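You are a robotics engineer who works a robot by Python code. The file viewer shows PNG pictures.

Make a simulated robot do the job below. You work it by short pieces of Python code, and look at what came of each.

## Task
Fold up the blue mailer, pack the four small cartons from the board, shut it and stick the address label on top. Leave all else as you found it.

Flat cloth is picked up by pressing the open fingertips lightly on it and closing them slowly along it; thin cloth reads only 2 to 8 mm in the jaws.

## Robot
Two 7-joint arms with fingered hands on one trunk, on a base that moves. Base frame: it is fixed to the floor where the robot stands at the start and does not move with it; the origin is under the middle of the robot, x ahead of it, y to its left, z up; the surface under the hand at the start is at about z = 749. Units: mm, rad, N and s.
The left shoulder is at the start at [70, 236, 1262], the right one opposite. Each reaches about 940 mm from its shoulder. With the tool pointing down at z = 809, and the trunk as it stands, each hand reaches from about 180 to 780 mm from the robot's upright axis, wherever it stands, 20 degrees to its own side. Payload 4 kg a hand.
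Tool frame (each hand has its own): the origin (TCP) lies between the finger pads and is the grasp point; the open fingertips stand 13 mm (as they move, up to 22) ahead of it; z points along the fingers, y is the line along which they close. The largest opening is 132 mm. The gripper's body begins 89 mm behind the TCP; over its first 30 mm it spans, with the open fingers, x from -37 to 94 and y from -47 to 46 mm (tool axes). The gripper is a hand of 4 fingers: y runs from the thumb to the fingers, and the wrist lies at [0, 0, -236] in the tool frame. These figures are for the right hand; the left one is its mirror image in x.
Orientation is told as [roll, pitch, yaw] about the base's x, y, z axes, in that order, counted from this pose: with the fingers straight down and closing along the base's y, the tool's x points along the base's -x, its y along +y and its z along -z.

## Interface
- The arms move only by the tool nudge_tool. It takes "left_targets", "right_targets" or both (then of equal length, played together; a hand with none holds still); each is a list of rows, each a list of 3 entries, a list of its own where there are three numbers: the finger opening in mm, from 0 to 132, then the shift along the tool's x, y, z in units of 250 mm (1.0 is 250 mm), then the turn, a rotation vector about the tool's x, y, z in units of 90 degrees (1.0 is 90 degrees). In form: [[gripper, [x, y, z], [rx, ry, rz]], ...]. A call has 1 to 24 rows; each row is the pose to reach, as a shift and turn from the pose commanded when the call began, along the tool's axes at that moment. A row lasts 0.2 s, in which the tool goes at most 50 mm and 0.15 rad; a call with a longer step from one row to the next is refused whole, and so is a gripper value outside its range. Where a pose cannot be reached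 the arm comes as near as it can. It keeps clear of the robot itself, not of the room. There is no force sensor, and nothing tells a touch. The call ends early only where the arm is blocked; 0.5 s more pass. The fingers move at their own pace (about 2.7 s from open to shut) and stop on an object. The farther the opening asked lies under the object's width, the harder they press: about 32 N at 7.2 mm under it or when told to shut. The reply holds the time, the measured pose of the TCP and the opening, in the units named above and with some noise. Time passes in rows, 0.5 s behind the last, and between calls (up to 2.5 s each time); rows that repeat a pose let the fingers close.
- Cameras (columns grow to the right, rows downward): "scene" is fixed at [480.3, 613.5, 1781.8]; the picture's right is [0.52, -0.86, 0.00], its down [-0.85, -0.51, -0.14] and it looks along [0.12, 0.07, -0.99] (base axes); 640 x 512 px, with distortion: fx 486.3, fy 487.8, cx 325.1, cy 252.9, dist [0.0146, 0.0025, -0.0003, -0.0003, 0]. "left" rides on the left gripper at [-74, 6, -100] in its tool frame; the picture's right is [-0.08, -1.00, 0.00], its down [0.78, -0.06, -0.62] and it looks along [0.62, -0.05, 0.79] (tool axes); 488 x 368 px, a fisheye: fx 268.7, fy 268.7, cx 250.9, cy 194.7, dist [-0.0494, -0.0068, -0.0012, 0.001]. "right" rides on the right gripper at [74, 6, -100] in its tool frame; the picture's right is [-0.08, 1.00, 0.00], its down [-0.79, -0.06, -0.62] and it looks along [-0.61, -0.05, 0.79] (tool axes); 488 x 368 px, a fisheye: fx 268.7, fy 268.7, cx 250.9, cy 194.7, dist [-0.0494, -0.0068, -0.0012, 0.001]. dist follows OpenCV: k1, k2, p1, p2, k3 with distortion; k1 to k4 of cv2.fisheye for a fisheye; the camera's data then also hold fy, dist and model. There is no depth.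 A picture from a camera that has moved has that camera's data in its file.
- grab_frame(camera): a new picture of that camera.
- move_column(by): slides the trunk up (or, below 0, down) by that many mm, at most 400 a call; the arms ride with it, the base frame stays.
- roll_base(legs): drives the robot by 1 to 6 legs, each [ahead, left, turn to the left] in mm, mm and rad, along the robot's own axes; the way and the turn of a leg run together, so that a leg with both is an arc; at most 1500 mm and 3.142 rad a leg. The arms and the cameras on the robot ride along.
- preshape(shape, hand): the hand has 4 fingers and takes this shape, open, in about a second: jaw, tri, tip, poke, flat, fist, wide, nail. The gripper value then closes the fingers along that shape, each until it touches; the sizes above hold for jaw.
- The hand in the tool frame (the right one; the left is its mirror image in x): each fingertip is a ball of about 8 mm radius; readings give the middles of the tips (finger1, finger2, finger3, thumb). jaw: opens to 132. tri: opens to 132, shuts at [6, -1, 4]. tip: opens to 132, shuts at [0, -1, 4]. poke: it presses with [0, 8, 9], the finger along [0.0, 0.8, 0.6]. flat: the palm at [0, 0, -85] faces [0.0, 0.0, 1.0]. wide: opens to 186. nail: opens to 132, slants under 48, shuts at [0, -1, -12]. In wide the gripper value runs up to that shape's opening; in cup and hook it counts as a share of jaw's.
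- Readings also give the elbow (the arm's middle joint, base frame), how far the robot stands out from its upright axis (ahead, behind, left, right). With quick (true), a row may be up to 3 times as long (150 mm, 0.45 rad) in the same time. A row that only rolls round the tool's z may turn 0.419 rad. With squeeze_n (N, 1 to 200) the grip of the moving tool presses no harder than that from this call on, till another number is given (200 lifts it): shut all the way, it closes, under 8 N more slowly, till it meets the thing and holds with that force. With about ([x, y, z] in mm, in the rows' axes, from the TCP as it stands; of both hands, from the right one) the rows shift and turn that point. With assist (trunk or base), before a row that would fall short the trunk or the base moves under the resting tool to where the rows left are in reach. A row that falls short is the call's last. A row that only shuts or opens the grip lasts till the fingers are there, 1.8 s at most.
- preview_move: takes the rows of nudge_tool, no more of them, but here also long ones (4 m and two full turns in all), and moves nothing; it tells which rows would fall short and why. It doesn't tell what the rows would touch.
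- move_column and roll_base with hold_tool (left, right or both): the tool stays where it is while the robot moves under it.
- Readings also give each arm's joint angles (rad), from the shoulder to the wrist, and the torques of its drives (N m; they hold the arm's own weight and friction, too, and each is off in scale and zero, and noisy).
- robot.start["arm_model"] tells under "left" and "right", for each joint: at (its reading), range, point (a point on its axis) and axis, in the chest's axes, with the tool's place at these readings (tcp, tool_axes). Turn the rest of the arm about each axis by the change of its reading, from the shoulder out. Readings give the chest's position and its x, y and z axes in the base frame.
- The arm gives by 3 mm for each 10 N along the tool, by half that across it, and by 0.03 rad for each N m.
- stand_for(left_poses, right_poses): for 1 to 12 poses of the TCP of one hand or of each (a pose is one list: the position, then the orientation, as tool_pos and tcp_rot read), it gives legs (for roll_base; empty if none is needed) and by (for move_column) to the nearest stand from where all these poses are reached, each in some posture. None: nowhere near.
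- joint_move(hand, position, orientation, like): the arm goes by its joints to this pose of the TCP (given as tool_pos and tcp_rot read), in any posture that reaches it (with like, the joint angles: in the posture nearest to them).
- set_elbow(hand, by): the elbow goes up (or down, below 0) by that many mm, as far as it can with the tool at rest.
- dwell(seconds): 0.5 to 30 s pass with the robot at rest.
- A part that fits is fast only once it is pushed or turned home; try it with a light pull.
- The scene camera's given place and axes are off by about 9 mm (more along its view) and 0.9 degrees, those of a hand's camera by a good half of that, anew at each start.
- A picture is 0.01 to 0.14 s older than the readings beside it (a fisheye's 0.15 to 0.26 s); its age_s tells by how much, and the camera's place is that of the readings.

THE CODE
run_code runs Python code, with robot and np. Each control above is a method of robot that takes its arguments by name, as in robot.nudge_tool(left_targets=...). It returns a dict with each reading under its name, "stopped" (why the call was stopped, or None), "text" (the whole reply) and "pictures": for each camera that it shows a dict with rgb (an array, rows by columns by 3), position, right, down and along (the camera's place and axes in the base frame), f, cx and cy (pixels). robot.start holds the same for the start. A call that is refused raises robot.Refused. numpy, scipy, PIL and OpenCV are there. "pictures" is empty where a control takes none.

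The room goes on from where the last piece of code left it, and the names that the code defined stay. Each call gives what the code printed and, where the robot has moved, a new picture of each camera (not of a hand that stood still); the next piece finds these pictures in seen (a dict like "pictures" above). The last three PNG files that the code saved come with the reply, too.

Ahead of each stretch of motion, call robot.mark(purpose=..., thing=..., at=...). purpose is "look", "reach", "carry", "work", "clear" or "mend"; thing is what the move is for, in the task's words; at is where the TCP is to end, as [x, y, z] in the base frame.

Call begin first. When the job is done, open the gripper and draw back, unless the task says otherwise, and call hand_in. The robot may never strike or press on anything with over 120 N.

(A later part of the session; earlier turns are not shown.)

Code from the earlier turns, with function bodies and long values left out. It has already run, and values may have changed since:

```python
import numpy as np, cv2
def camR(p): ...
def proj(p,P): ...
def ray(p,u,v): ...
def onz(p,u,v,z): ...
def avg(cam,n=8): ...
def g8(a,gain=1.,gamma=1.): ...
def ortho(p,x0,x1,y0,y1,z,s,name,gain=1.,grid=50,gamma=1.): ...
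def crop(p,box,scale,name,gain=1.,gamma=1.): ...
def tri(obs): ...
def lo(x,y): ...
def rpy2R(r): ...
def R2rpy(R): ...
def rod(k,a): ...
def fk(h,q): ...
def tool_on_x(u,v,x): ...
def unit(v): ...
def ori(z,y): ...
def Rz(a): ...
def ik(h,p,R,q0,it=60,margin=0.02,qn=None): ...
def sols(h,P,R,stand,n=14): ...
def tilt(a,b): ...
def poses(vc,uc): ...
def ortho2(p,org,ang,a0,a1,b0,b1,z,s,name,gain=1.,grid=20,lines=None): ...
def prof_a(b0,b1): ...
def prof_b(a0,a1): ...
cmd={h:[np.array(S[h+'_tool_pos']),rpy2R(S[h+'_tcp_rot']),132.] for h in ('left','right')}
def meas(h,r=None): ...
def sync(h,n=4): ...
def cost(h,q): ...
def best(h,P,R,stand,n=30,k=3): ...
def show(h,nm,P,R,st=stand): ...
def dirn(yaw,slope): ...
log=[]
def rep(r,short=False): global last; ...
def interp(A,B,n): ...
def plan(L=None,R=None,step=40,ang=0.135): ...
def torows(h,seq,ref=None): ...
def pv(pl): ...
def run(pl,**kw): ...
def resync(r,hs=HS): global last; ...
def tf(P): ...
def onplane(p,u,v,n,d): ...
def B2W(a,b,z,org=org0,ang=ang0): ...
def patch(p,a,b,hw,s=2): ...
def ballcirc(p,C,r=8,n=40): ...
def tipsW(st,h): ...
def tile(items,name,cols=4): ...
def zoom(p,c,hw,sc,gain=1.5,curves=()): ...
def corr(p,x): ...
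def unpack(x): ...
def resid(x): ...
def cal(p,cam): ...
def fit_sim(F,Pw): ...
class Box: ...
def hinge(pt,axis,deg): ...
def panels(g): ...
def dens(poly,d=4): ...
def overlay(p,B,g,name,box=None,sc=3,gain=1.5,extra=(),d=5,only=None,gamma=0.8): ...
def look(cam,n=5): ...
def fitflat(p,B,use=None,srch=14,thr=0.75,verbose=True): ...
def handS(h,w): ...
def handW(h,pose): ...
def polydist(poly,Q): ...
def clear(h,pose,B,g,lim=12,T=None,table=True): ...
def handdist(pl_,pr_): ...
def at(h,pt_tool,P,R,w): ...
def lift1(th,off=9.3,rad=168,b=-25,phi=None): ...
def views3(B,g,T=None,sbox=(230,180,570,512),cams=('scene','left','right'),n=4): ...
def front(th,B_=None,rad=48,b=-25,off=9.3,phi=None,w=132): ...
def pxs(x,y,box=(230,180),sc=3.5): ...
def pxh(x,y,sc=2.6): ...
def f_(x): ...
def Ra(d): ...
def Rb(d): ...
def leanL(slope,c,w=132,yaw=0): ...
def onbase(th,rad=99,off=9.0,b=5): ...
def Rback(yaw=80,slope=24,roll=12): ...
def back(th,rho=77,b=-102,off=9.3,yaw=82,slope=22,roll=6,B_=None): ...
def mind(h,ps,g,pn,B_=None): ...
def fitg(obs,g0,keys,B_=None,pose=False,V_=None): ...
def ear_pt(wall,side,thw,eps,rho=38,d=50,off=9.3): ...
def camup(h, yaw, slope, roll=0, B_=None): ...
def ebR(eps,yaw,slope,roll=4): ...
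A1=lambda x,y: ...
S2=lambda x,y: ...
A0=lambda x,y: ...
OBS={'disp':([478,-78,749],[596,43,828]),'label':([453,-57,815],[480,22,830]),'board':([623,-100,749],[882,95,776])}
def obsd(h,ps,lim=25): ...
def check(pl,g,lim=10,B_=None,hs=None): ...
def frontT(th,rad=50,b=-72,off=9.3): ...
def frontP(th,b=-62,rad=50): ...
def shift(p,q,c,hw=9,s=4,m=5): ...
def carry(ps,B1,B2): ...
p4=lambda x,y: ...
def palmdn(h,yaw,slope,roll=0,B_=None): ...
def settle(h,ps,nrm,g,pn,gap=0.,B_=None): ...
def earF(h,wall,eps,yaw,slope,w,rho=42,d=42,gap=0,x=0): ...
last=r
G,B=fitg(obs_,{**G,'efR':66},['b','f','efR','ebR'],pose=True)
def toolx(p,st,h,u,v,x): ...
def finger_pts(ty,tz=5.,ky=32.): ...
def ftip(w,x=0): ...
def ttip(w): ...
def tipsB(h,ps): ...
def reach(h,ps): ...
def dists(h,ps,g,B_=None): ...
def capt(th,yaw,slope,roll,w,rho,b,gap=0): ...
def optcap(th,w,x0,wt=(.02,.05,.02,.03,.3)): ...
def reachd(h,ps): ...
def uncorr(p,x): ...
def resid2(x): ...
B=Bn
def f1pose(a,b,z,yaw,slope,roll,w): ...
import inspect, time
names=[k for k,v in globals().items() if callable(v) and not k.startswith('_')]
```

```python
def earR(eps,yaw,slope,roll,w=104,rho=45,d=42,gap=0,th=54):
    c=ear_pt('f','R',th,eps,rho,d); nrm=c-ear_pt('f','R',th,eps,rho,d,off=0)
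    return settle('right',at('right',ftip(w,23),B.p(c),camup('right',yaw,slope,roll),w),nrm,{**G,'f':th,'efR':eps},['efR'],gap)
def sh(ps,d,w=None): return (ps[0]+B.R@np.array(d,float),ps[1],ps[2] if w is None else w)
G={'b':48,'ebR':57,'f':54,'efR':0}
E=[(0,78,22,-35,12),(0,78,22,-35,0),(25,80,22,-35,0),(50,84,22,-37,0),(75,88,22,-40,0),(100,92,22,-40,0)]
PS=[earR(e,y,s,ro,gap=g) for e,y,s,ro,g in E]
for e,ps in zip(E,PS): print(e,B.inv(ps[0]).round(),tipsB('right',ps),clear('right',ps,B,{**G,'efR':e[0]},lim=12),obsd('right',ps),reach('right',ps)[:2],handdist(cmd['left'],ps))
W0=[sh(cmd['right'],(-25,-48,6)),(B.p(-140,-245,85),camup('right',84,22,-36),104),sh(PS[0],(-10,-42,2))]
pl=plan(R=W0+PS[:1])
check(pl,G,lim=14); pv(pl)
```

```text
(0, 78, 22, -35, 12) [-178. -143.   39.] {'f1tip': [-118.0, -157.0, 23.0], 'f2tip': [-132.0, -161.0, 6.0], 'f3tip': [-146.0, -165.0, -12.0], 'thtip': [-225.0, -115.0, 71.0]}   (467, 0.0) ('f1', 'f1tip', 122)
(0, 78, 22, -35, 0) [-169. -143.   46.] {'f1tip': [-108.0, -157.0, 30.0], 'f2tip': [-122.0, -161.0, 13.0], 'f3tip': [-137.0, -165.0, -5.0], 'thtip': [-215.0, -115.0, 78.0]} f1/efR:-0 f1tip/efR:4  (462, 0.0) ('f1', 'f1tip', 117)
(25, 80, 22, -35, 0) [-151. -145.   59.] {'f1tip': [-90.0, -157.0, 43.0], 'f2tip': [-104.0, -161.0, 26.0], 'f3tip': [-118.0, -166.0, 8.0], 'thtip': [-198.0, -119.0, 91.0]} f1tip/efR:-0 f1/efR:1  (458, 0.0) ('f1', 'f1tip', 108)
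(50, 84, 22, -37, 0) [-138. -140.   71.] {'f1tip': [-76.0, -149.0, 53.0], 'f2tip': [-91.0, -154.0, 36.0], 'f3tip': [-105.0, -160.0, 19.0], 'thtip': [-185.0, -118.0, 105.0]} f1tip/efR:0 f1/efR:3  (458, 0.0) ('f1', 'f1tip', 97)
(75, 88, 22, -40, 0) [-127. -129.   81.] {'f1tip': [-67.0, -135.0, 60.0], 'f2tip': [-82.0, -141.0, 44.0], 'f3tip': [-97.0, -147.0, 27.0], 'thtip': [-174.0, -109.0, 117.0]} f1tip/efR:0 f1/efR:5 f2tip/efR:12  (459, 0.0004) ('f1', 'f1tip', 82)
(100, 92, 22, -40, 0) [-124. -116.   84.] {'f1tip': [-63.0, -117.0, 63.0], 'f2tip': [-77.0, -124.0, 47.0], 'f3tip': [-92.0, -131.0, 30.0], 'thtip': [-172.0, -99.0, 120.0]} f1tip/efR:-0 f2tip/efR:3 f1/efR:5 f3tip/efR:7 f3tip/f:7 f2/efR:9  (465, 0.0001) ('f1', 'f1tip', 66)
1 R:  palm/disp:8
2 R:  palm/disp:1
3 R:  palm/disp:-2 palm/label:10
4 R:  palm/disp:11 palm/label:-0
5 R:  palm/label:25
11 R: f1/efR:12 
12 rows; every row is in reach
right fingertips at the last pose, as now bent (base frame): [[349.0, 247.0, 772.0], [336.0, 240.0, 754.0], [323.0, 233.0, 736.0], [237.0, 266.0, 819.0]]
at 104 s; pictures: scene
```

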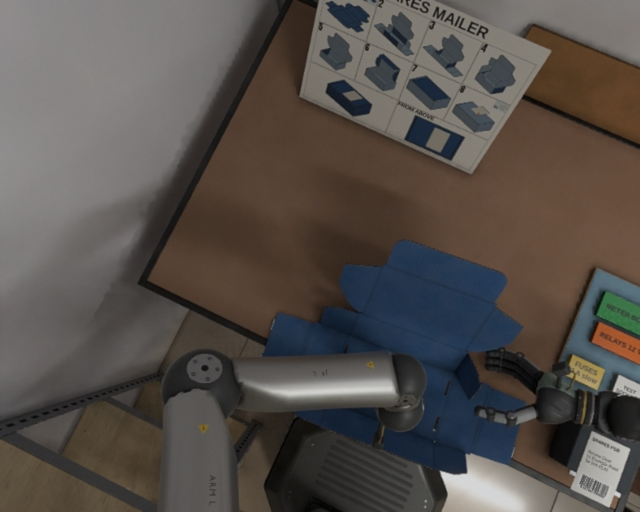

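```python
W0=[(B.p(45,-190,100),camup('right',96,23,-40),104),(B.p(-125,-198,100),camup('right',86,23,-37),104),(B.p(-172,-185,58),camup('right',80,22,-35),104)]
pl=plan(R=W0+PS[:1])
check(pl,G,lim=16); print(len(pl['right']))
pl2=plan(R=W0+PS[1:]+[PS[-1]]*1,step=[45,45,40,35,14,14,14,14,14])
print(len(pl2['right']))
print(robot.preview_move(right_targets=torows('right',pl2['right']))['text'])
```

```text
7 R: f2tip/efR:15 
8 R: f1tip/efR:8 f1/efR:12 
9 R: f1/efR:6 f1tip/efR:7 
10 R: f1/efR:12 f1tip/efR:16 
11
19
every row is in reach
right fingertips at the last pose, as now bent (base frame): [[395.0, 297.0, 812.0], [382.0, 287.0, 796.0], [370.0, 277.0, 779.0], [285.0, 293.0, 868.0]]
at 104 s; pictures: scene
```

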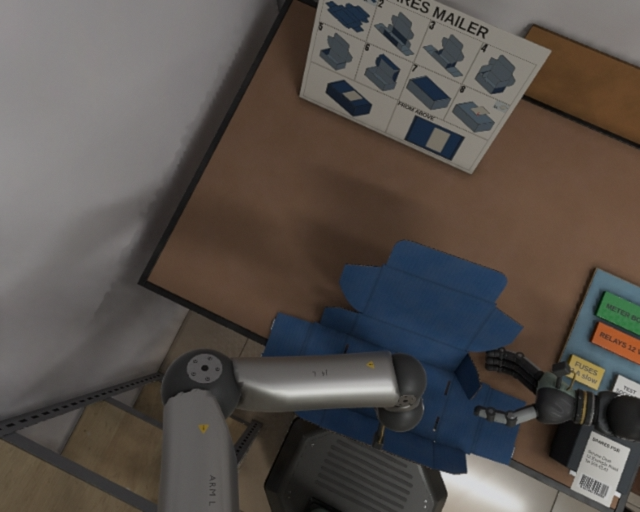

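```python
W0=[(B.p(45,-190,100),camup('right',96,23,-40),104),(B.p(-130,-200,100),camup('right',86,23,-37),104),(B.p(-182,-190,54),camup('right',80,22,-35),104)]
pl2=plan(R=W0+[sh(PS[0],(2,-3,2))]+PS[2:],step=[45,45,40,28,20,20,18,15])
check({'right':pl2['right'][:11]},G,lim=12); print(len(pl2['right']))
robot.mark(purpose='mend',thing='front right ear of the mailer',at=PS[-1][0].round().tolist())
r=run(pl2)
print(B.inv(tipsW(r,'right')).round())
V=views3(B,{**G,'efR':98})
```

```text
3 R:  palm/disp:24
8 R: f1/efR:11 f1tip/efR:11 
9 R: f1/efR:9 
10 R: f1/efR:-7 f1tip/efR:-3 
16
t 108.2 stopped None
  >> right joints allow a turn about the tool's z of: [0.698, -5.76]
  left pos [428.9 443.6 763.9] err [3.7 0.1 8.1] rot err [-0.004  0.    -0.003] w 130.1 elbow [ 324.  703. 1148.] q [ 0.82  0.63 -1.52  1.77 -1.25 -0.65  1.11]
  right pos [334.7 286.9 833.9] err [-0.5 -0.3  0.3] rot err [ 0.003 -0.004 -0.005] w 104.2 elbow [ 213. -176. 1075.] q [ 0.    0.72 -0.77  1.77 -0.88  0.2   2.34]
[[ -63. -118.   64.]
 [ -78. -125.   47.]
 [ -91. -131.   30.]
 [-172.  -99.  120.]]
at 108 s; pictures: scene, right, a.png, b.png, c.png
```

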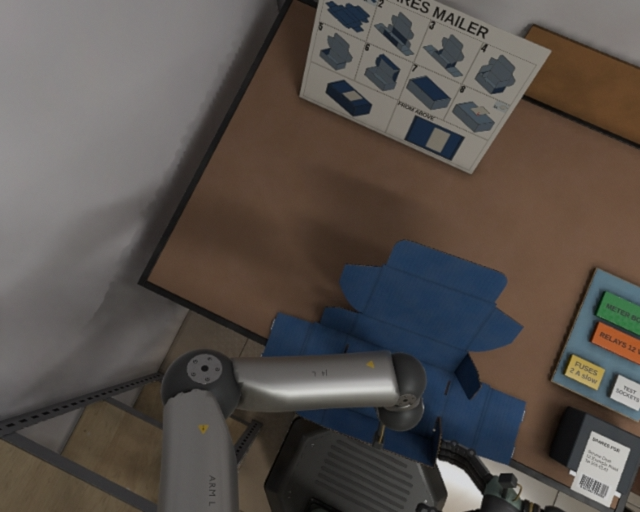

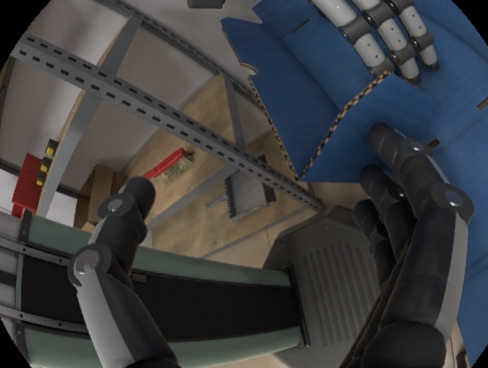

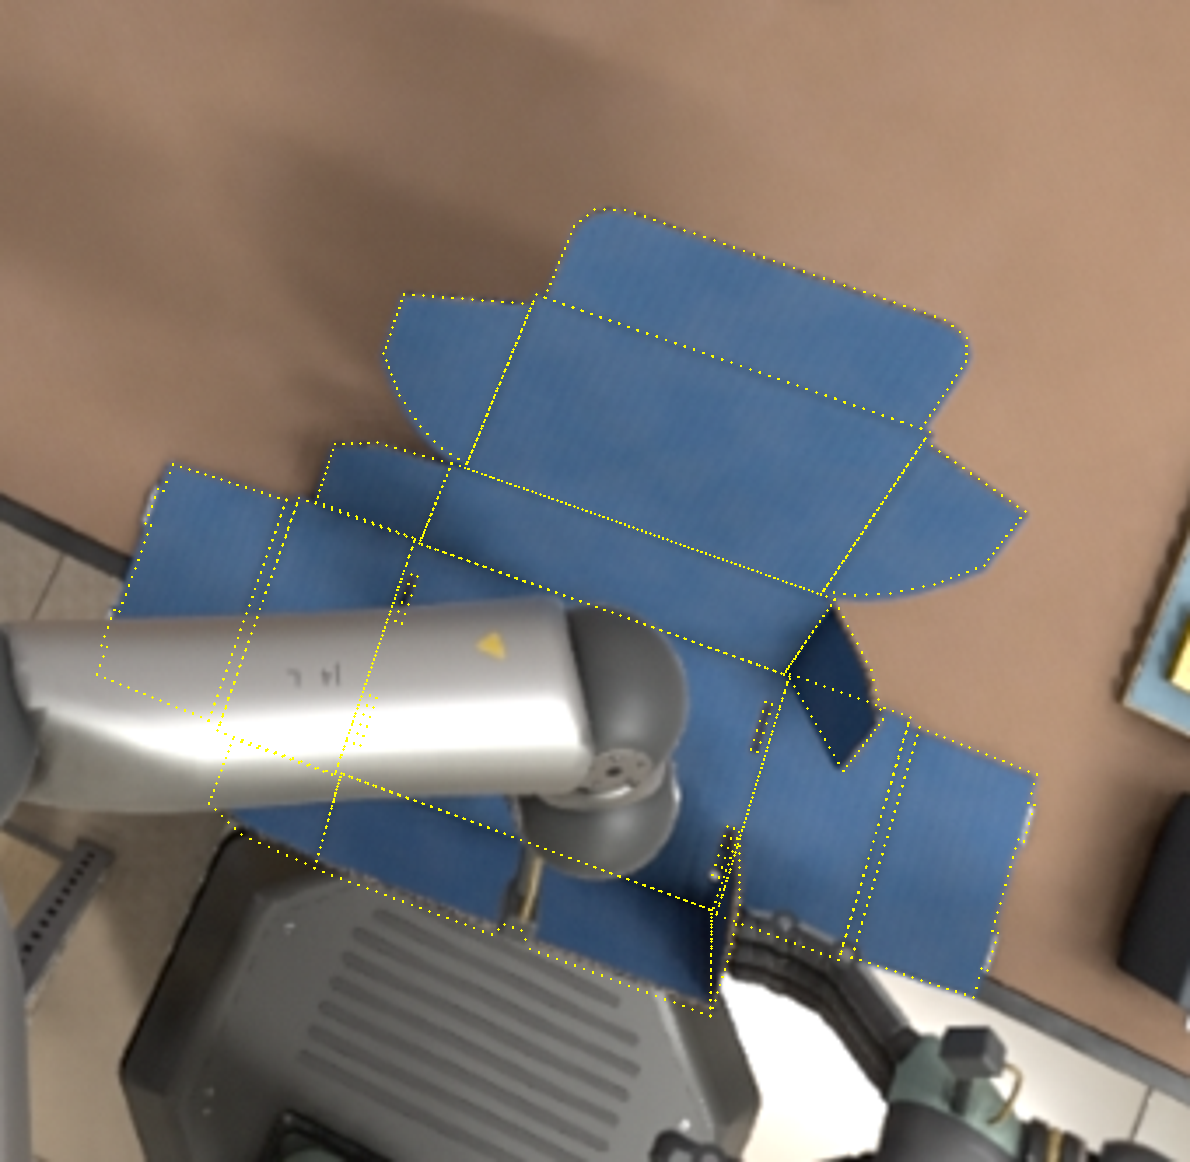

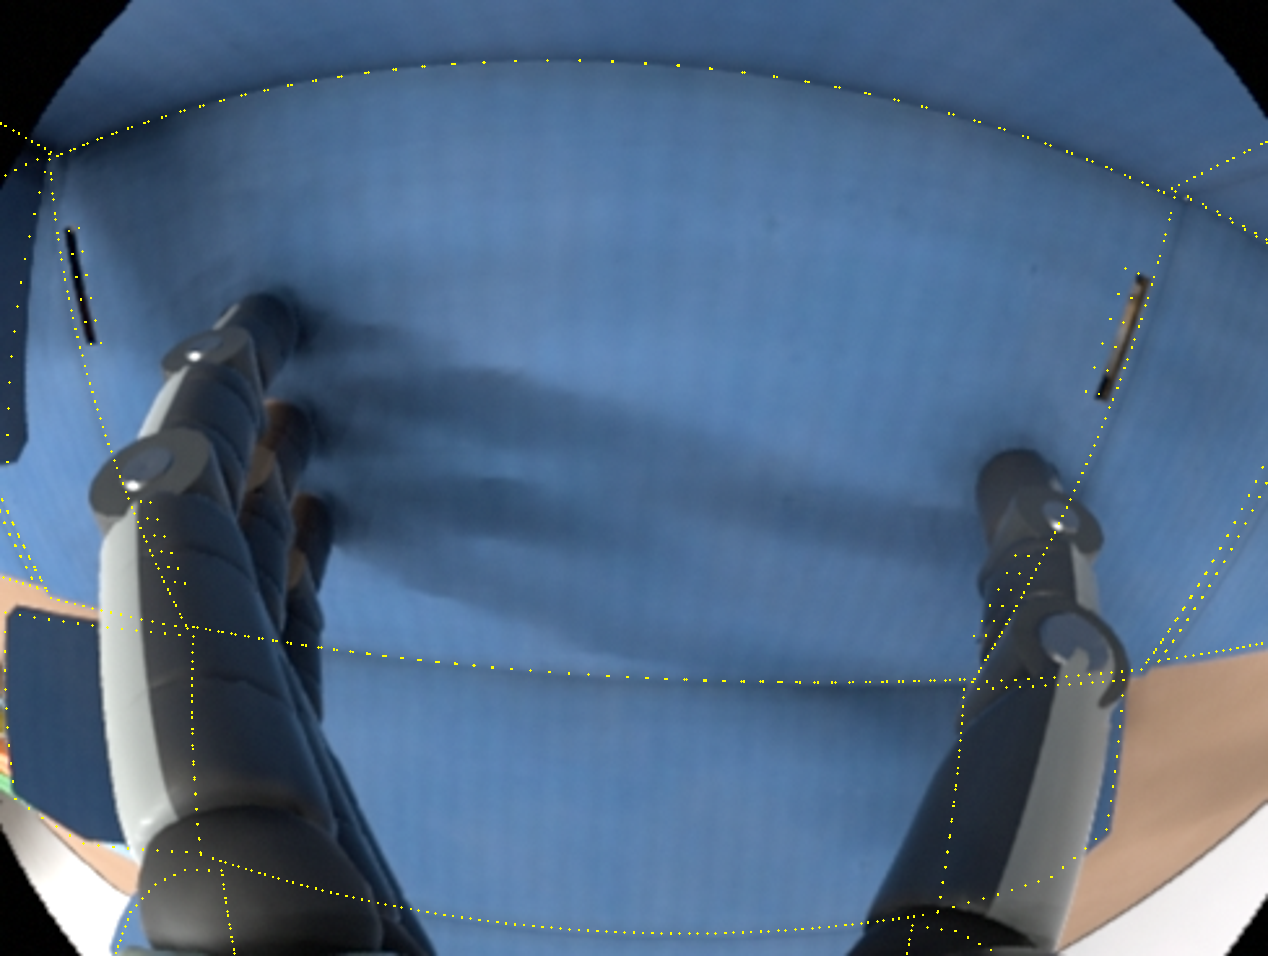

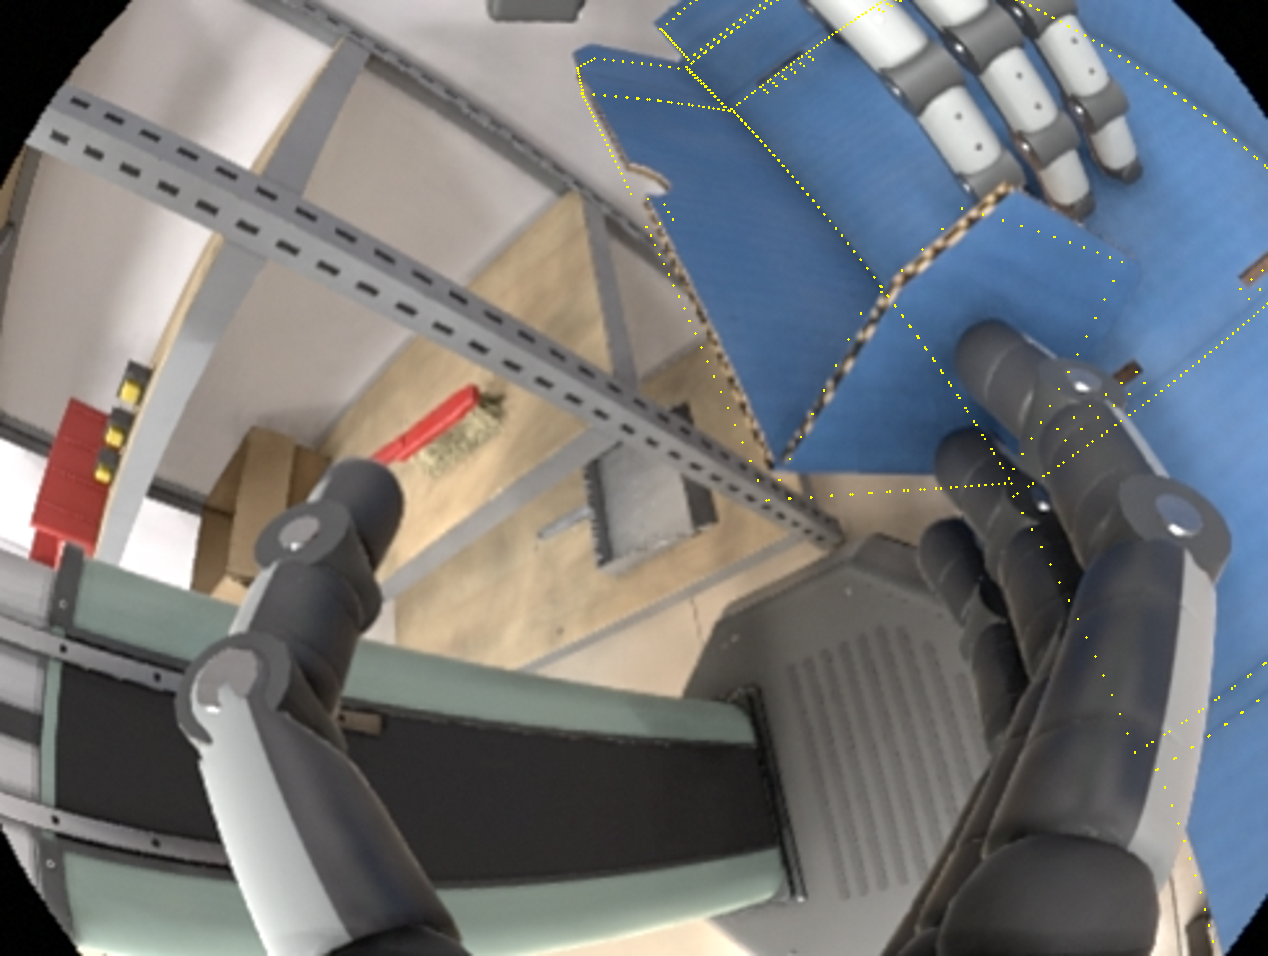

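```python
G={'b':48,'ebR':57,'f':56,'efR':53}
CS=[(46,96,21,-45,125,69.5,-99),(56,99,22.5,-38,140,63.5,-96),(66,103,24.5,-30,158,60,-93),(76,106,27,-21,175,58,-91),(85,107,29,-12,186,57,-90),(91,107,30,-5,186,57,-90)]
CP=[capt(*c) for c in CS]
for c,ps in zip(CS,CP): print(c[0],B.inv(ps[0]).round(),tipsB('right',ps),'\n    ',clear('right',ps,B,{**G,'b':c[0]},lim=16),obsd('right',ps),reach('right',ps)[:2],handdist(cmd['left'],ps))
ent=(CP[0][0]-58*CP[0][1][:,2]+[0,0,-14],CP[0][1],120)
print(B.inv(ent[0]).round(),clear('right',ent,B,G,lim=16),obsd('right',ent))
W=[(B.p(-122,-165,98),camup('right',93,22,-41),104),(B.p(-85,-188,104),camup('right',94,22,-42),108),(B.p(30,-185,100),camup('right',96,22,-44),118),ent,CP[0]]
pl=plan(R=W,step=[35,45,45,40,22]); print(len(pl['right']))
check(pl,G,lim=14)
```

```text
46 [ 64. -99.  73.] {'f1tip': [131.0, -99.0, 40.0], 'f2tip': [115.0, -106.0, 25.0], 'f3tip': [100.0, -114.0, 10.0], 'thtip': [11.0, -82.0, 120.0]} 
     f1/wR:-4 f1/b:0 f1/ebR:0 f3tip/table:2 f2/b:2 f2/ebR:2 f1/l:3  (603, 0.0) ('palm', 'thtip', 48)
56 [ 46. -99.  72.] {'f1tip': [122.0, -96.0, 43.0], 'f2tip': [109.0, -105.0, 27.0], 'f3tip': [97.0, -114.0, 10.0], 'thtip': [-19.0, -90.0, 117.0]} 
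     f1/wR:-4 f1/b:0 f1/ebR:0 f3tip/table:2 f2/b:3 f2/ebR:3 f1/l:4  (596, 0.0) ('palm', 'thtip', 55)
66 [  29. -100.   67.] {'f1tip': [117.0, -93.0, 47.0], 'f2tip': [107.0, -104.0, 29.0], 'f3tip': [98.0, -114.0, 10.0], 'thtip': [-49.0, -104.0, 110.0]} 
     f1/wR:-5 f1/b:0 f1/ebR:0 f3tip/table:2 f2/b:5 f2/ebR:5 f1/l:5  (594, 0.0) ('f1', 'thtip', 68)
76 [  14. -105.   58.] {'f1tip': [112.0, -91.0, 51.0], 'f2tip': [106.0, -103.0, 32.0], 'f3tip': [101.0, -114.0, 13.0], 'thtip': [-75.0, -124.0, 95.0]} 
     f1/wR:-6 f1/b:0 f1/ebR:0 f3tip/table:5 f1/l:5 f2/ebR:7 f2/b:7  (589, 0.0) ('f3', 'f2tip', 86)
85 [   3. -110.   48.] {'f1tip': [105.0, -90.0, 56.0], 'f2tip': [103.0, -102.0, 36.0], 'f3tip': [102.0, -114.0, 16.0], 'thtip': [-93.0, -141.0, 73.0]} 
     th/efR:-6 f1/wR:-5 thtip/efR:-1 f1/b:0 f1/ebR:0 f1/l:5 f2/ebR:7  (583, 0.0) ('f3', 'f1tip', 81)
91 [  -3. -116.   40.] {'f1tip': [96.0, -90.0, 59.0], 'f2tip': [98.0, -102.0, 39.0], 'f3tip': [99.0, -113.0, 19.0], 'thtip': [-99.0, -153.0, 55.0]} 
     f1/wR:-4 f1/b:0 f1/ebR:0 f1/l:5 f2/ebR:7 f2/b:7 th/efR:8  (581, 0.0) ('f3', 'f1tip', 74)
[  70. -152.   80.] f3tip/table:10 f3/table:12 
11
0 R: f1/efR:-9 f1tip/efR:-3 f2tip/efR:3 f2/efR:6 
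1 R: f1tip/efR:2 f1/efR:6 
7 R: f3tip/table:10 f3/table:12 
8 R: f3tip/table:7 f3/table:10 f1/wR:11 f1tip/wR:12 
9 R: f1/wR:4 f3tip/table:5 f3/table:7 f1/b:8 
10 R: f1/wR:-3 f3tip/table:2 f1/b:2 f1/ebR:3
at 108 s; pictures: none, as the robot has not moved
```

```python
print(OBS)
g90={'b':90,'f':90,'ebR':57,'efR':53}
def clasp(b,z,yaw,slope,roll,w,a=0):
    R=camup('right',yaw,slope,roll); m=(np.array(ftip(w))+np.array(ttip(w)))/2
    return at('right',m,B.p(a,b,z),R,w)
for slope in (22,25,28):
  for b in (-104,-98):
    for w in (146,150,154,158):
        ps=clasp(b,35,90,slope,0,w)
        n,D=dists('right',ps,g90)
        fb=[D['b'][np.char.startswith(n,k)].min().round(1) for k in ('f1','f2','f3')]; ft=D['f'][np.char.startswith(n,'th')].min().round(1)
        print(slope,b,w,'fing',fb,'th',ft,'wing',D['wR'].min().round(1),'ears',D['ebR'].min().round(1),D['efR'].min().round(1),'tab',D['table'].min().round(1),obsd('right',ps,40),tipsB('right',ps) if w==150 else '')
```

```text
{'disp': ([478, -78, 749], [596, 43, 828]), 'label': ([453, -57, 815], [480, 22, 830]), 'board': ([623, -100, 749], [882, 95, 776])}
22 -104 146 fing [np.float64(-6.9), np.float64(-3.4), np.float64(-0.3)] th -3.1 wing 4.6 ears -6.9 -3.1 tab 5.2 wrist/disp:-1 wrist/label:15 
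22 -104 150 fing [np.float64(-5.7), np.float64(-2.3), np.float64(1.5)] th -2.0 wing 4.4 ears -5.7 -2.0 tab 5.2 wrist/disp:-1 wrist/label:14 {'f1tip': [84.0, -94.0, 56.0], 'f2tip': [84.0, -103.0, 35.0], 'f3tip': [84.0, -112.0, 13.0], 'thtip': [-84.0, -105.0, 35.0]}
22 -104 154 fing [np.float64(-4.4), np.float64(-1.1), np.float64(2.8)] th -1.0 wing 4.3 ears -4.4 -1.0 tab 5.2 wrist/disp:-1 wrist/label:14 
22 -104 158 fing [np.float64(-3.6), np.float64(0.2), np.float64(4.1)] th 0.1 wing 4.2 ears -3.6 0.1 tab 5.2 wrist/disp:-1 wrist/label:14 
22 -98 146 fing [np.float64(-8.9), np.float64(-5.5), np.float64(-2.6)] th -5.4 wing 2.7 ears -9.2 -5.4 tab 5.2 wrist/disp:2 wrist/label:15 
22 -98 150 fing [np.float64(-9.0), np.float64(-4.7), np.float64(-1.0)] th -4.6 wing 2.6 ears -9.0 -4.6 tab 5.2 wrist/disp:2 wrist/label:15 {'f1tip': [84.0, -88.0, 56.0], 'f2tip': [84.0, -97.0, 35.0], 'f3tip': [84.0, -106.0, 13.0], 'thtip': [-84.0, -99.0, 35.0]}
22 -98 154 fing [np.float64(-8.4), np.float64(-3.7), np.float64(0.3)] th -3.8 wing 2.5 ears -8.4 -3.8 tab 5.2 wrist/disp:2 wrist/label:15 
22 -98 158 fing [np.float64(-7.5), np.float64(-2.6), np.float64(1.3)] th -3.0 wing 2.5 ears -7.5 -3.0 tab 5.2 wrist/disp:3 wrist/label:15 
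25 -104 146 fing [np.float64(-7.1), np.float64(-3.6), np.float64(-0.0)] th -3.2 wing 2.7 ears -7.0 -3.2 tab 5.7 wrist/disp:11 wrist/label:25 
25 -104 150 fing [np.float64(-5.7), np.float64(-2.4), np.float64(1.7)] th -2.2 wing 2.6 ears -5.7 -2.2 tab 5.7 wrist/disp:11 wrist/label:26 {'f1tip': [84.0, -93.0, 55.0], 'f2tip': [84.0, -103.0, 35.0], 'f3tip': [84.0, -113.0, 14.0], 'thtip': [-84.0, -105.0, 35.0]}
25 -104 154 fing [np.float64(-5.1), np.float64(-1.2), np.float64(3.3)] th -1.1 wing 2.5 ears -5.2 -1.1 tab 5.7 wrist/disp:11 wrist/label:26 
25 -104 158 fing [np.float64(-5.0), np.float64(0.1), np.float64(4.6)] th -0.0 wing 2.6 ears -5.0 -0.0 tab 5.6 wrist/disp:11 wrist/label:26 
25 -98 146 fing [np.float64(-10.6), np.float64(-5.8), np.float64(-2.3)] th -5.6 wing 1.0 ears -10.6 -5.6 tab 5.7 wrist/disp:14 wrist/label:28 
25 -98 150 fing [np.float64(-9.8), np.float64(-4.9), np.float64(-0.8)] th -5.0 wing 0.9 ears -9.8 -5.0 tab 5.7 wrist/disp:14 wrist/label:28 {'f1tip': [84.0, -87.0, 55.0], 'f2tip': [84.0, -97.0, 35.0], 'f3tip': [84.0, -107.0, 14.0], 'thtip': [-84.0, -99.0, 35.0]}
25 -98 154 fing [np.float64(-8.7), np.float64(-3.9), np.float64(0.7)] th -4.1 wing 0.8 ears -8.6 -4.1 tab 5.7 wrist/disp:14 wrist/label:27 
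25 -98 158 fing [np.float64(-7.6), np.float64(-2.8), np.float64(1.8)] th -3.2 wing 0.6 ears -7.4 -3.2 tab 5.6 wrist/disp:14 wrist/label:27 
28 -104 146 fing [np.float64(-7.1), np.float64(-3.8), np.float64(0.3)] th -3.5 wing 1.0 ears -7.1 -3.5 tab 6.1 wrist/disp:24 wrist/label:37 
28 -104 150 fing [np.float64(-6.7), np.float64(-2.6), np.float64(2.0)] th -2.5 wing 0.9 ears -6.9 -2.5 tab 6.1 wrist/disp:24 wrist/label:37 {'f1tip': [84.0, -92.0, 55.0], 'f2tip': [84.0, -103.0, 34.0], 'f3tip': [84.0, -114.0, 14.0], 'thtip': [-84.0, -105.0, 36.0]}
28 -104 154 fing [np.float64(-6.7), np.float64(-1.3), np.float64(3.7)] th -1.3 wing 0.9 ears -6.7 -1.3 tab 6.1 wrist/disp:24 wrist/label:37 
28 -104 158 fing [np.float64(-6.3), np.float64(-0.0), np.float64(5.1)] th -0.2 wing 0.9 ears -6.3 -0.2 tab 6.1 wrist/disp:24 wrist/label:37 
28 -98 146 fing [np.float64(-10.9), np.float64(-6.1), np.float64(-2.0)] th -6.0 wing -0.7 ears -9.7 -6.0 tab 6.1 wrist/disp:26 
28 -98 150 fing [np.float64(-9.8), np.float64(-5.2), np.float64(-0.5)] th -5.3 wing -0.8 ears -8.8 -5.3 tab 6.1 wrist/disp:26 {'f1tip': [84.0, -86.0, 55.0], 'f2tip': [84.0, -97.0, 34.0], 'f3tip': [84.0, -108.0, 14.0], 'thtip': [-84.0, -99.0, 36.0]}
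28 -98 154 fing [np.float64(-8.7), np.float64(-4.1), np.float64(1.0)] th -4.4 wing -1.0 ears -8.8 -4.4 tab 6.1 wrist/disp:26 
28 -98 158 fing [np.float64(-7.8), np.float64(-2.9), np.float64(2.2)] th -3.4 wing -1.1 ears -8.9 -3.4 tab 6.1 wrist/disp:27
at 108 s; pictures: none, as the robot has not moved
```

```python
CS=[(46,98,21,-45,118,69.5,-101),(56,104,22,-38,136,63.5,-99),(66,109,23.5,-30,155,60,-98),(76,114,25,-21,175,58,-97),(85,116,26,-11,186,57,-97),(91,113,27,-1,186,57,-96),(92,105,27,3,186,57,-96),(92,97,27,4,186,57,-96),(92,90,27,4,186,57,-96)]
CP=[capt(*c) for c in CS]
for c,ps in zip(CS,CP): print(c[:2],B.inv(ps[0]).round(),tipsB('right',ps),'\n    ',clear('right',ps,B,{**G,'b':c[0]},lim=20),'| th',[round(float(dists('right',ps,{**G,'b':c[0]})[1][k][np.char.startswith(dists('right',ps,G)[0],'th')].min()),1) for k in ('f','efR','table')],obsd('right',ps),reach('right',ps)[:2])
ent=(CP[0][0]-58*CP[0][1][:,2]+[0,0,-14],CP[0][1],116)
W=[(B.p(-126,-168,98),camup('right',93,22,-41),104),(B.p(-85,-190,104),camup('right',94,22,-42),108),(B.p(30,-185,100),camup('right',97,22,-44),114),ent,CP[0]]
pl=plan(R=W,step=[35,45,45,40,22]); print(len(pl['right']))
check(pl,G,lim=14)
```

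```text
(46, 98) [  66. -103.   72.] {'f1tip': [129.0, -101.0, 42.0], 'f2tip': [114.0, -109.0, 26.0], 'f3tip': [99.0, -117.0, 11.0], 'thtip': [14.0, -89.0, 116.0]} 
     f1/wR:-3 f1/b:0 f1/ebR:0 f2/b:2 f2/ebR:2 f1/l:3 f3tip/table:3 | th [125.9, 88.3, 108.5]  (613, 0.0001)
(56, 104) [  46. -110.   74.] {'f1tip': [119.0, -99.0, 45.0], 'f2tip': [107.0, -109.0, 29.0], 'f3tip': [95.0, -119.0, 12.0], 'thtip': [-19.0, -106.0, 117.0]} 
     f1/wR:-3 f1/b:0 f1/ebR:0 f2/b:3 f2/ebR:3 f1/l:4 f3tip/table:4 | th [99.0, 61.6, 109.3]  (615, 0.0003)
(66, 109) [  26. -116.   70.] {'f1tip': [111.0, -98.0, 49.0], 'f2tip': [102.0, -109.0, 31.0], 'f3tip': [94.0, -121.0, 13.0], 'thtip': [-50.0, -127.0, 111.0]} 
     f1/wR:-3 f1/b:0 f1/ebR:0 f2/b:4 f2/ebR:4 f1/l:4 f3tip/table:5 | th [71.0, 32.8, 103.4]  (615, 0.0004)
(76, 114) [   8. -124.   61.] {'f1tip': [103.0, -97.0, 53.0], 'f2tip': [99.0, -109.0, 34.0], 'f3tip': [95.0, -120.0, 14.0], 'thtip': [-77.0, -157.0, 97.0]} 
     f1/wR:-2 f1/b:0 f1/ebR:0 f1/l:5 f2/ebR:6 f2/b:6 f3tip/table:6 | th [56.1, 12.6, 91.0]  (619, 0.0)
(85, 116) [  -3. -133.   48.] {'f1tip': [94.0, -97.0, 56.0], 'f2tip': [95.0, -108.0, 36.0], 'f3tip': [95.0, -119.0, 16.0], 'thtip': [-92.0, -181.0, 72.0]} 
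     f1/b:0 f1/ebR:0 f1/wR:2 f1/l:6 f2/ebR:6 f2/b:6 f3tip/table:8 | th [60.4, 24.8, 67.6]  (622, 0.0)
(91, 113) [  -6. -134.   34.] {'f1tip': [88.0, -96.0, 59.0], 'f2tip': [92.0, -106.0, 38.0], 'f3tip': [96.0, -116.0, 18.0], 'thtip': [-96.0, -185.0, 42.0]} 
     f1/ebR:0 f1/b:0 f1/wR:3 f1/l:6 f2/b:7 f2/ebR:7 f1tip/b:9 | th [60.7, 34.1, 42.1] wrist/disp:17 (616, 0.0004)
(92, 105) [  -5. -123.   28.] {'f1tip': [91.0, -96.0, 59.0], 'f2tip': [95.0, -106.0, 39.0], 'f3tip': [98.0, -116.0, 18.0], 'thtip': [-101.0, -164.0, 29.0]} 
     f1/ebR:0 f1/b:0 f1/wR:4 f1/l:7 f2/b:7 f2/ebR:7 f3tip/table:10 | th [40.7, 24.1, 34.5] wrist/disp:11 (595, 0.0001)
(92, 97) [  -2. -110.   27.] {'f1tip': [96.0, -96.0, 59.0], 'f2tip': [99.0, -106.0, 39.0], 'f3tip': [102.0, -116.0, 18.0], 'thtip': [-102.0, -138.0, 27.0]} 
     f1/b:0 f1/ebR:0 f1/wR:3 f1/l:7 f2/ebR:8 f2/b:8 th/efR:10 | th [17.0, 9.9, 34.7] wrist/disp:11 (572, 0.0)
(92, 90) [  2. -98.  27.] {'f1tip': [101.0, -96.0, 59.0], 'f2tip': [103.0, -106.0, 39.0], 'f3tip': [104.0, -117.0, 19.0], 'thtip': [-101.0, -114.0, 27.0]} 
     th/efR:-5 th/f:-4 f1/b:0 f1/ebR:0 f1/wR:1 thtip/f:1 thtip/efR:1 | th [-3.7, -5.2, 36.2] wrist/disp:15 (552, 0.0003)
12
0 R: f1/efR:-9 f1tip/efR:-5 f2tip/efR:5 f2/efR:8 
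1 R: f1tip/efR:6 f1/efR:10 
8 R: f3tip/table:11 f3/table:13 
9 R: f3tip/table:8 f3/table:10 f1/wR:12 f1tip/wR:12 
10 R: f1/wR:5 f3tip/table:6 f1tip/b:8 f1tip/ebR:8 
11 R: f1/wR:-2 f1/b:3 f1/ebR:3 f3tip/table:3
at 108 s; pictures: none, as the robot has not moved
```

```python
CS=[(46,98,21,-45,118,69.5,-102),(56,104,22,-38,136,63.5,-101),(66,109,23.5,-30,155,60,-100),(76,113,25,-21,175,58,-99),(85,114,26.5,-11,186,56,-99),(91,110,28,-1,186,55,-100),(92,103,28.5,3,186,54,-101),(92,96,28.5,4,186,54,-102),(92,91,28.5,4,186,54,-102),(92,87,28.5,4,186,54,-102)]
CP=[capt(*c) for c in CS]
def thd(ps,g,ks=('f','efR','table')):
    n,D=dists('right',ps,g); m=np.char.startswith(n,'th'); return [round(float(D[k][m].min()),1) for k in ks]
for c,ps in zip(CS,CP): print(c[:2],B.inv(ps[0]).round(),tipsB('right',ps),'\n    ',clear('right',ps,B,{**G,'b':c[0]},lim=8),'| th',thd(ps,{**G,'b':c[0]}),obsd('right',ps),reach('right',ps)[:2])
ent=(CP[0][0]-58*CP[0][1][:,2]+[0,0,-13],CP[0][1],116)
W=[(B.p(-130,-170,96),camup('right',93,22,-41),104),(B.p(-85,-192,104),camup('right',94,22,-42),108),(B.p(30,-185,100),camup('right',97,22,-44),114),ent,CP[0]]
pl=plan(R=W+CP[1:8],step=[35,45,45,40,22]+[9,9,9,9,9,8,7]); print(len(pl['right']),[round(p[2]) for p in pl['right']])
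pv(pl)
```

```text
(46, 98) [  65. -104.   73.] {'f1tip': [129.0, -102.0, 42.0], 'f2tip': [114.0, -110.0, 27.0], 'f3tip': [99.0, -118.0, 11.0], 'thtip': [14.0, -90.0, 117.0]} 
     f1/wR:-3 f1/b:0 f1/ebR:0 f2/b:2 f2/ebR:2 f1/l:3 f3tip/table:3 | th [125.8, 87.8, 108.7]  (612, 0.0001)
(56, 104) [  45. -112.   74.] {'f1tip': [119.0, -101.0, 46.0], 'f2tip': [107.0, -111.0, 29.0], 'f3tip': [95.0, -121.0, 12.0], 'thtip': [-19.0, -108.0, 118.0]} 
     f1/wR:-2 f1/b:0 f1/ebR:0 f2/ebR:3 f2/b:3 f1/l:4 f3tip/table:4 | th [98.8, 60.7, 109.6]  (615, 0.0003)
(66, 109) [  25. -118.   70.] {'f1tip': [110.0, -100.0, 50.0], 'f2tip': [101.0, -111.0, 32.0], 'f3tip': [93.0, -123.0, 13.0], 'thtip': [-51.0, -129.0, 112.0]} 
     f1/wR:-2 f1/ebR:0 f1/b:0 f2/b:4 f2/ebR:4 f1/l:5 f3tip/table:5 | th [70.8, 32.0, 103.8]  (615, 0.0003)
(76, 113) [   8. -125.   61.] {'f1tip': [102.0, -99.0, 53.0], 'f2tip': [98.0, -111.0, 34.0], 'f3tip': [94.0, -122.0, 14.0], 'thtip': [-78.0, -156.0, 98.0]} 
     f1/wR:-1 f1/b:0 f1/ebR:0 f1/l:6 f2/ebR:6 f2/b:6 f3tip/table:6 | th [54.8, 12.4, 91.1]  (615, 0.0003)
(85, 114) [  -4. -132.   47.] {'f1tip': [94.0, -99.0, 55.0], 'f2tip': [95.0, -110.0, 35.0], 'f3tip': [95.0, -121.0, 15.0], 'thtip': [-95.0, -176.0, 71.0]} 
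     f1/b:0 f1/ebR:0 f1/wR:3 f2/b:7 f2/ebR:7 f3tip/table:7 f1/l:7 | th [55.1, 22.4, 67.2]  (614, 0.0002)
(91, 110) [  -8. -133.   32.] {'f1tip': [88.0, -100.0, 57.0], 'f2tip': [92.0, -110.0, 36.0], 'f3tip': [95.0, -121.0, 16.0], 'thtip': [-100.0, -179.0, 40.0]} 
     f1/ebR:0 f1/b:0 f1/wR:6 f2/b:8 f2/ebR:8 f3tip/table:8 | th [55.3, 32.5, 42.5] wrist/disp:17 (603, 0.0001)
(92, 103) [  -7. -125.   25.] {'f1tip': [89.0, -101.0, 56.0], 'f2tip': [93.0, -111.0, 36.0], 'f3tip': [97.0, -122.0, 16.0], 'thtip': [-104.0, -163.0, 27.0]} 
     f1/b:0 f1/ebR:0 f1/wR:7 f3tip/table:8 | th [40.7, 26.0, 34.3] wrist/disp:12 (584, 0.0)
(92, 96) [  -7. -115.   23.] {'f1tip': [92.0, -102.0, 56.0], 'f2tip': [95.0, -113.0, 36.0], 'f3tip': [97.0, -123.0, 16.0], 'thtip': [-107.0, -142.0, 24.0]} 
     f1/b:0 f1/ebR:0 f1/wR:6 f3tip/table:8 | th [22.6, 15.5, 34.8] wrist/disp:12 (563, 0.0004)
(92, 91) [  -4. -107.   24.] {'f1tip': [95.0, -102.0, 56.0], 'f2tip': [96.0, -113.0, 36.0], 'f3tip': [98.0, -124.0, 16.0], 'thtip': [-107.0, -124.0, 24.0]} 
     f1/ebR:0 f1/b:0 f1/wR:5 th/efR:6 f3tip/table:8 th/f:8 | th [7.9, 6.3, 36.5] wrist/disp:14 (548, 0.0003)
(92, 87) [  -1. -100.   24.] {'f1tip': [98.0, -102.0, 56.0], 'f2tip': [99.0, -113.0, 36.0], 'f3tip': [100.0, -124.0, 16.0], 'thtip': [-105.0, -110.0, 24.0]} 
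     th/efR:-5 th/f:-4 f1/ebR:0 f1/b:0 f1/wR:5 thtip/f:6 thtip/efR:6 | th [-3.7, -4.6, 37.1] wrist/disp:17 (538, 0.0002)
30 [104, 104, 106, 108, 110, 112, 114, 115, 116, 117, 117, 118, 124, 130, 136, 142, 149, 155, 162, 168, 175, 179, 182, 186, 186, 186, 186, 186, 186, 186]
30 rows; every row is in reach
right fingertips at the last pose, as now bent (base frame): [[500.0, 344.0, 794.0], [505.0, 334.0, 774.0], [511.0, 324.0, 754.0], [391.0, 293.0, 767.0]]
at 108 s; pictures: scene
```

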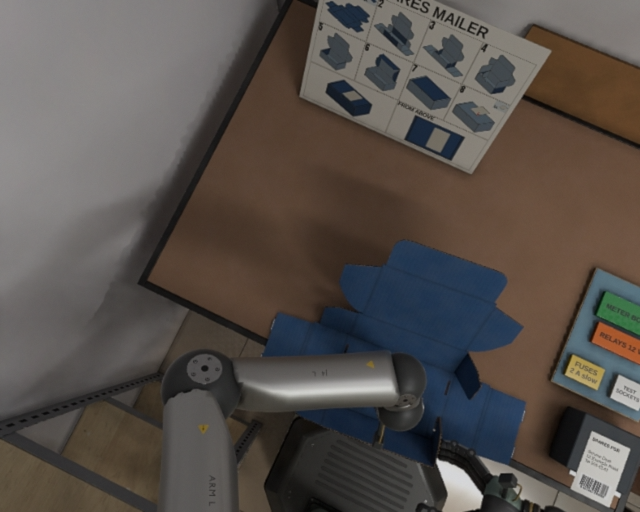

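```python
robot.dwell(seconds=2)
robot.mark(purpose='reach',thing='back wall of the mailer',at=CP[0][0].round().tolist())
r=run({'right':pl['right'][:11]})
print(B.inv(tipsW(r,'right')).round().tolist())
if not r['stopped']:
    robot.mark(purpose='work',thing='back and front walls of the mailer',at=CP[7][0].round().tolist())
    r=run({'right':pl['right'][11:]})
    print(B.inv(tipsW(r,'right')).round().tolist(), r['right_fingertips'])
V=views3(B,{**G,'b':88})
```

```text
t 113.0 stopped None
  >> right joints allow a turn about the tool's z of: [0.873, -6.283]
  left pos [429.  443.5 764.4] err [3.8 0.  8.6] rot err [-0.002 -0.004 -0.005] w 131.8 elbow [ 323.  703. 1152.] q [ 0.82  0.63 -1.52  1.78 -1.25 -0.66  1.11]
  right pos [523.9 318.1 824.9] err [-0.3 -0.3  0.4] rot err [-0.001  0.001  0.   ] w 115.9 elbow [ 391.  -49. 1096.] q [ 0.64  0.38 -0.98  0.94 -1.2   0.48  2.23]
[[131.0, -120.0, 46.0], [116.0, -128.0, 30.0], [101.0, -136.0, 15.0], [17.0, -109.0, 119.0]]
t 117.3 stopped None
  >> right joints allow a turn about the tool's z of: [1.745, -5.411]
  left pos [429.1 443.6 764.1] err [3.9 0.1 8.3] rot err [-0.004 -0.002 -0.005] w 131.6 elbow [ 323.  703. 1152.] q [ 0.82  0.63 -1.52  1.77 -1.25 -0.66  1.11]
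  right pos [449.5 308.9 772.7] err [-0.4 -1.8 -0.1] rot err [ 0.002 -0.001 -0.001] w 185.6 elbow [ 345. -102. 1086.] q [ 0.5   0.55 -1.16  1.29 -0.87  0.35  1.58]
[[93.0, -104.0, 57.0], [95.0, -113.0, 36.0], [97.0, -124.0, 16.0], [-107.0, -146.0, 25.0]] [[23.0, 103.0, -14.1], [0.6, 102.3, -11.8], [-22.5, 101.8, -12.0], [-0.1, -102.6, -17.0]]
at 117 s; pictures: scene, right, a.png, b.png, c.png
```

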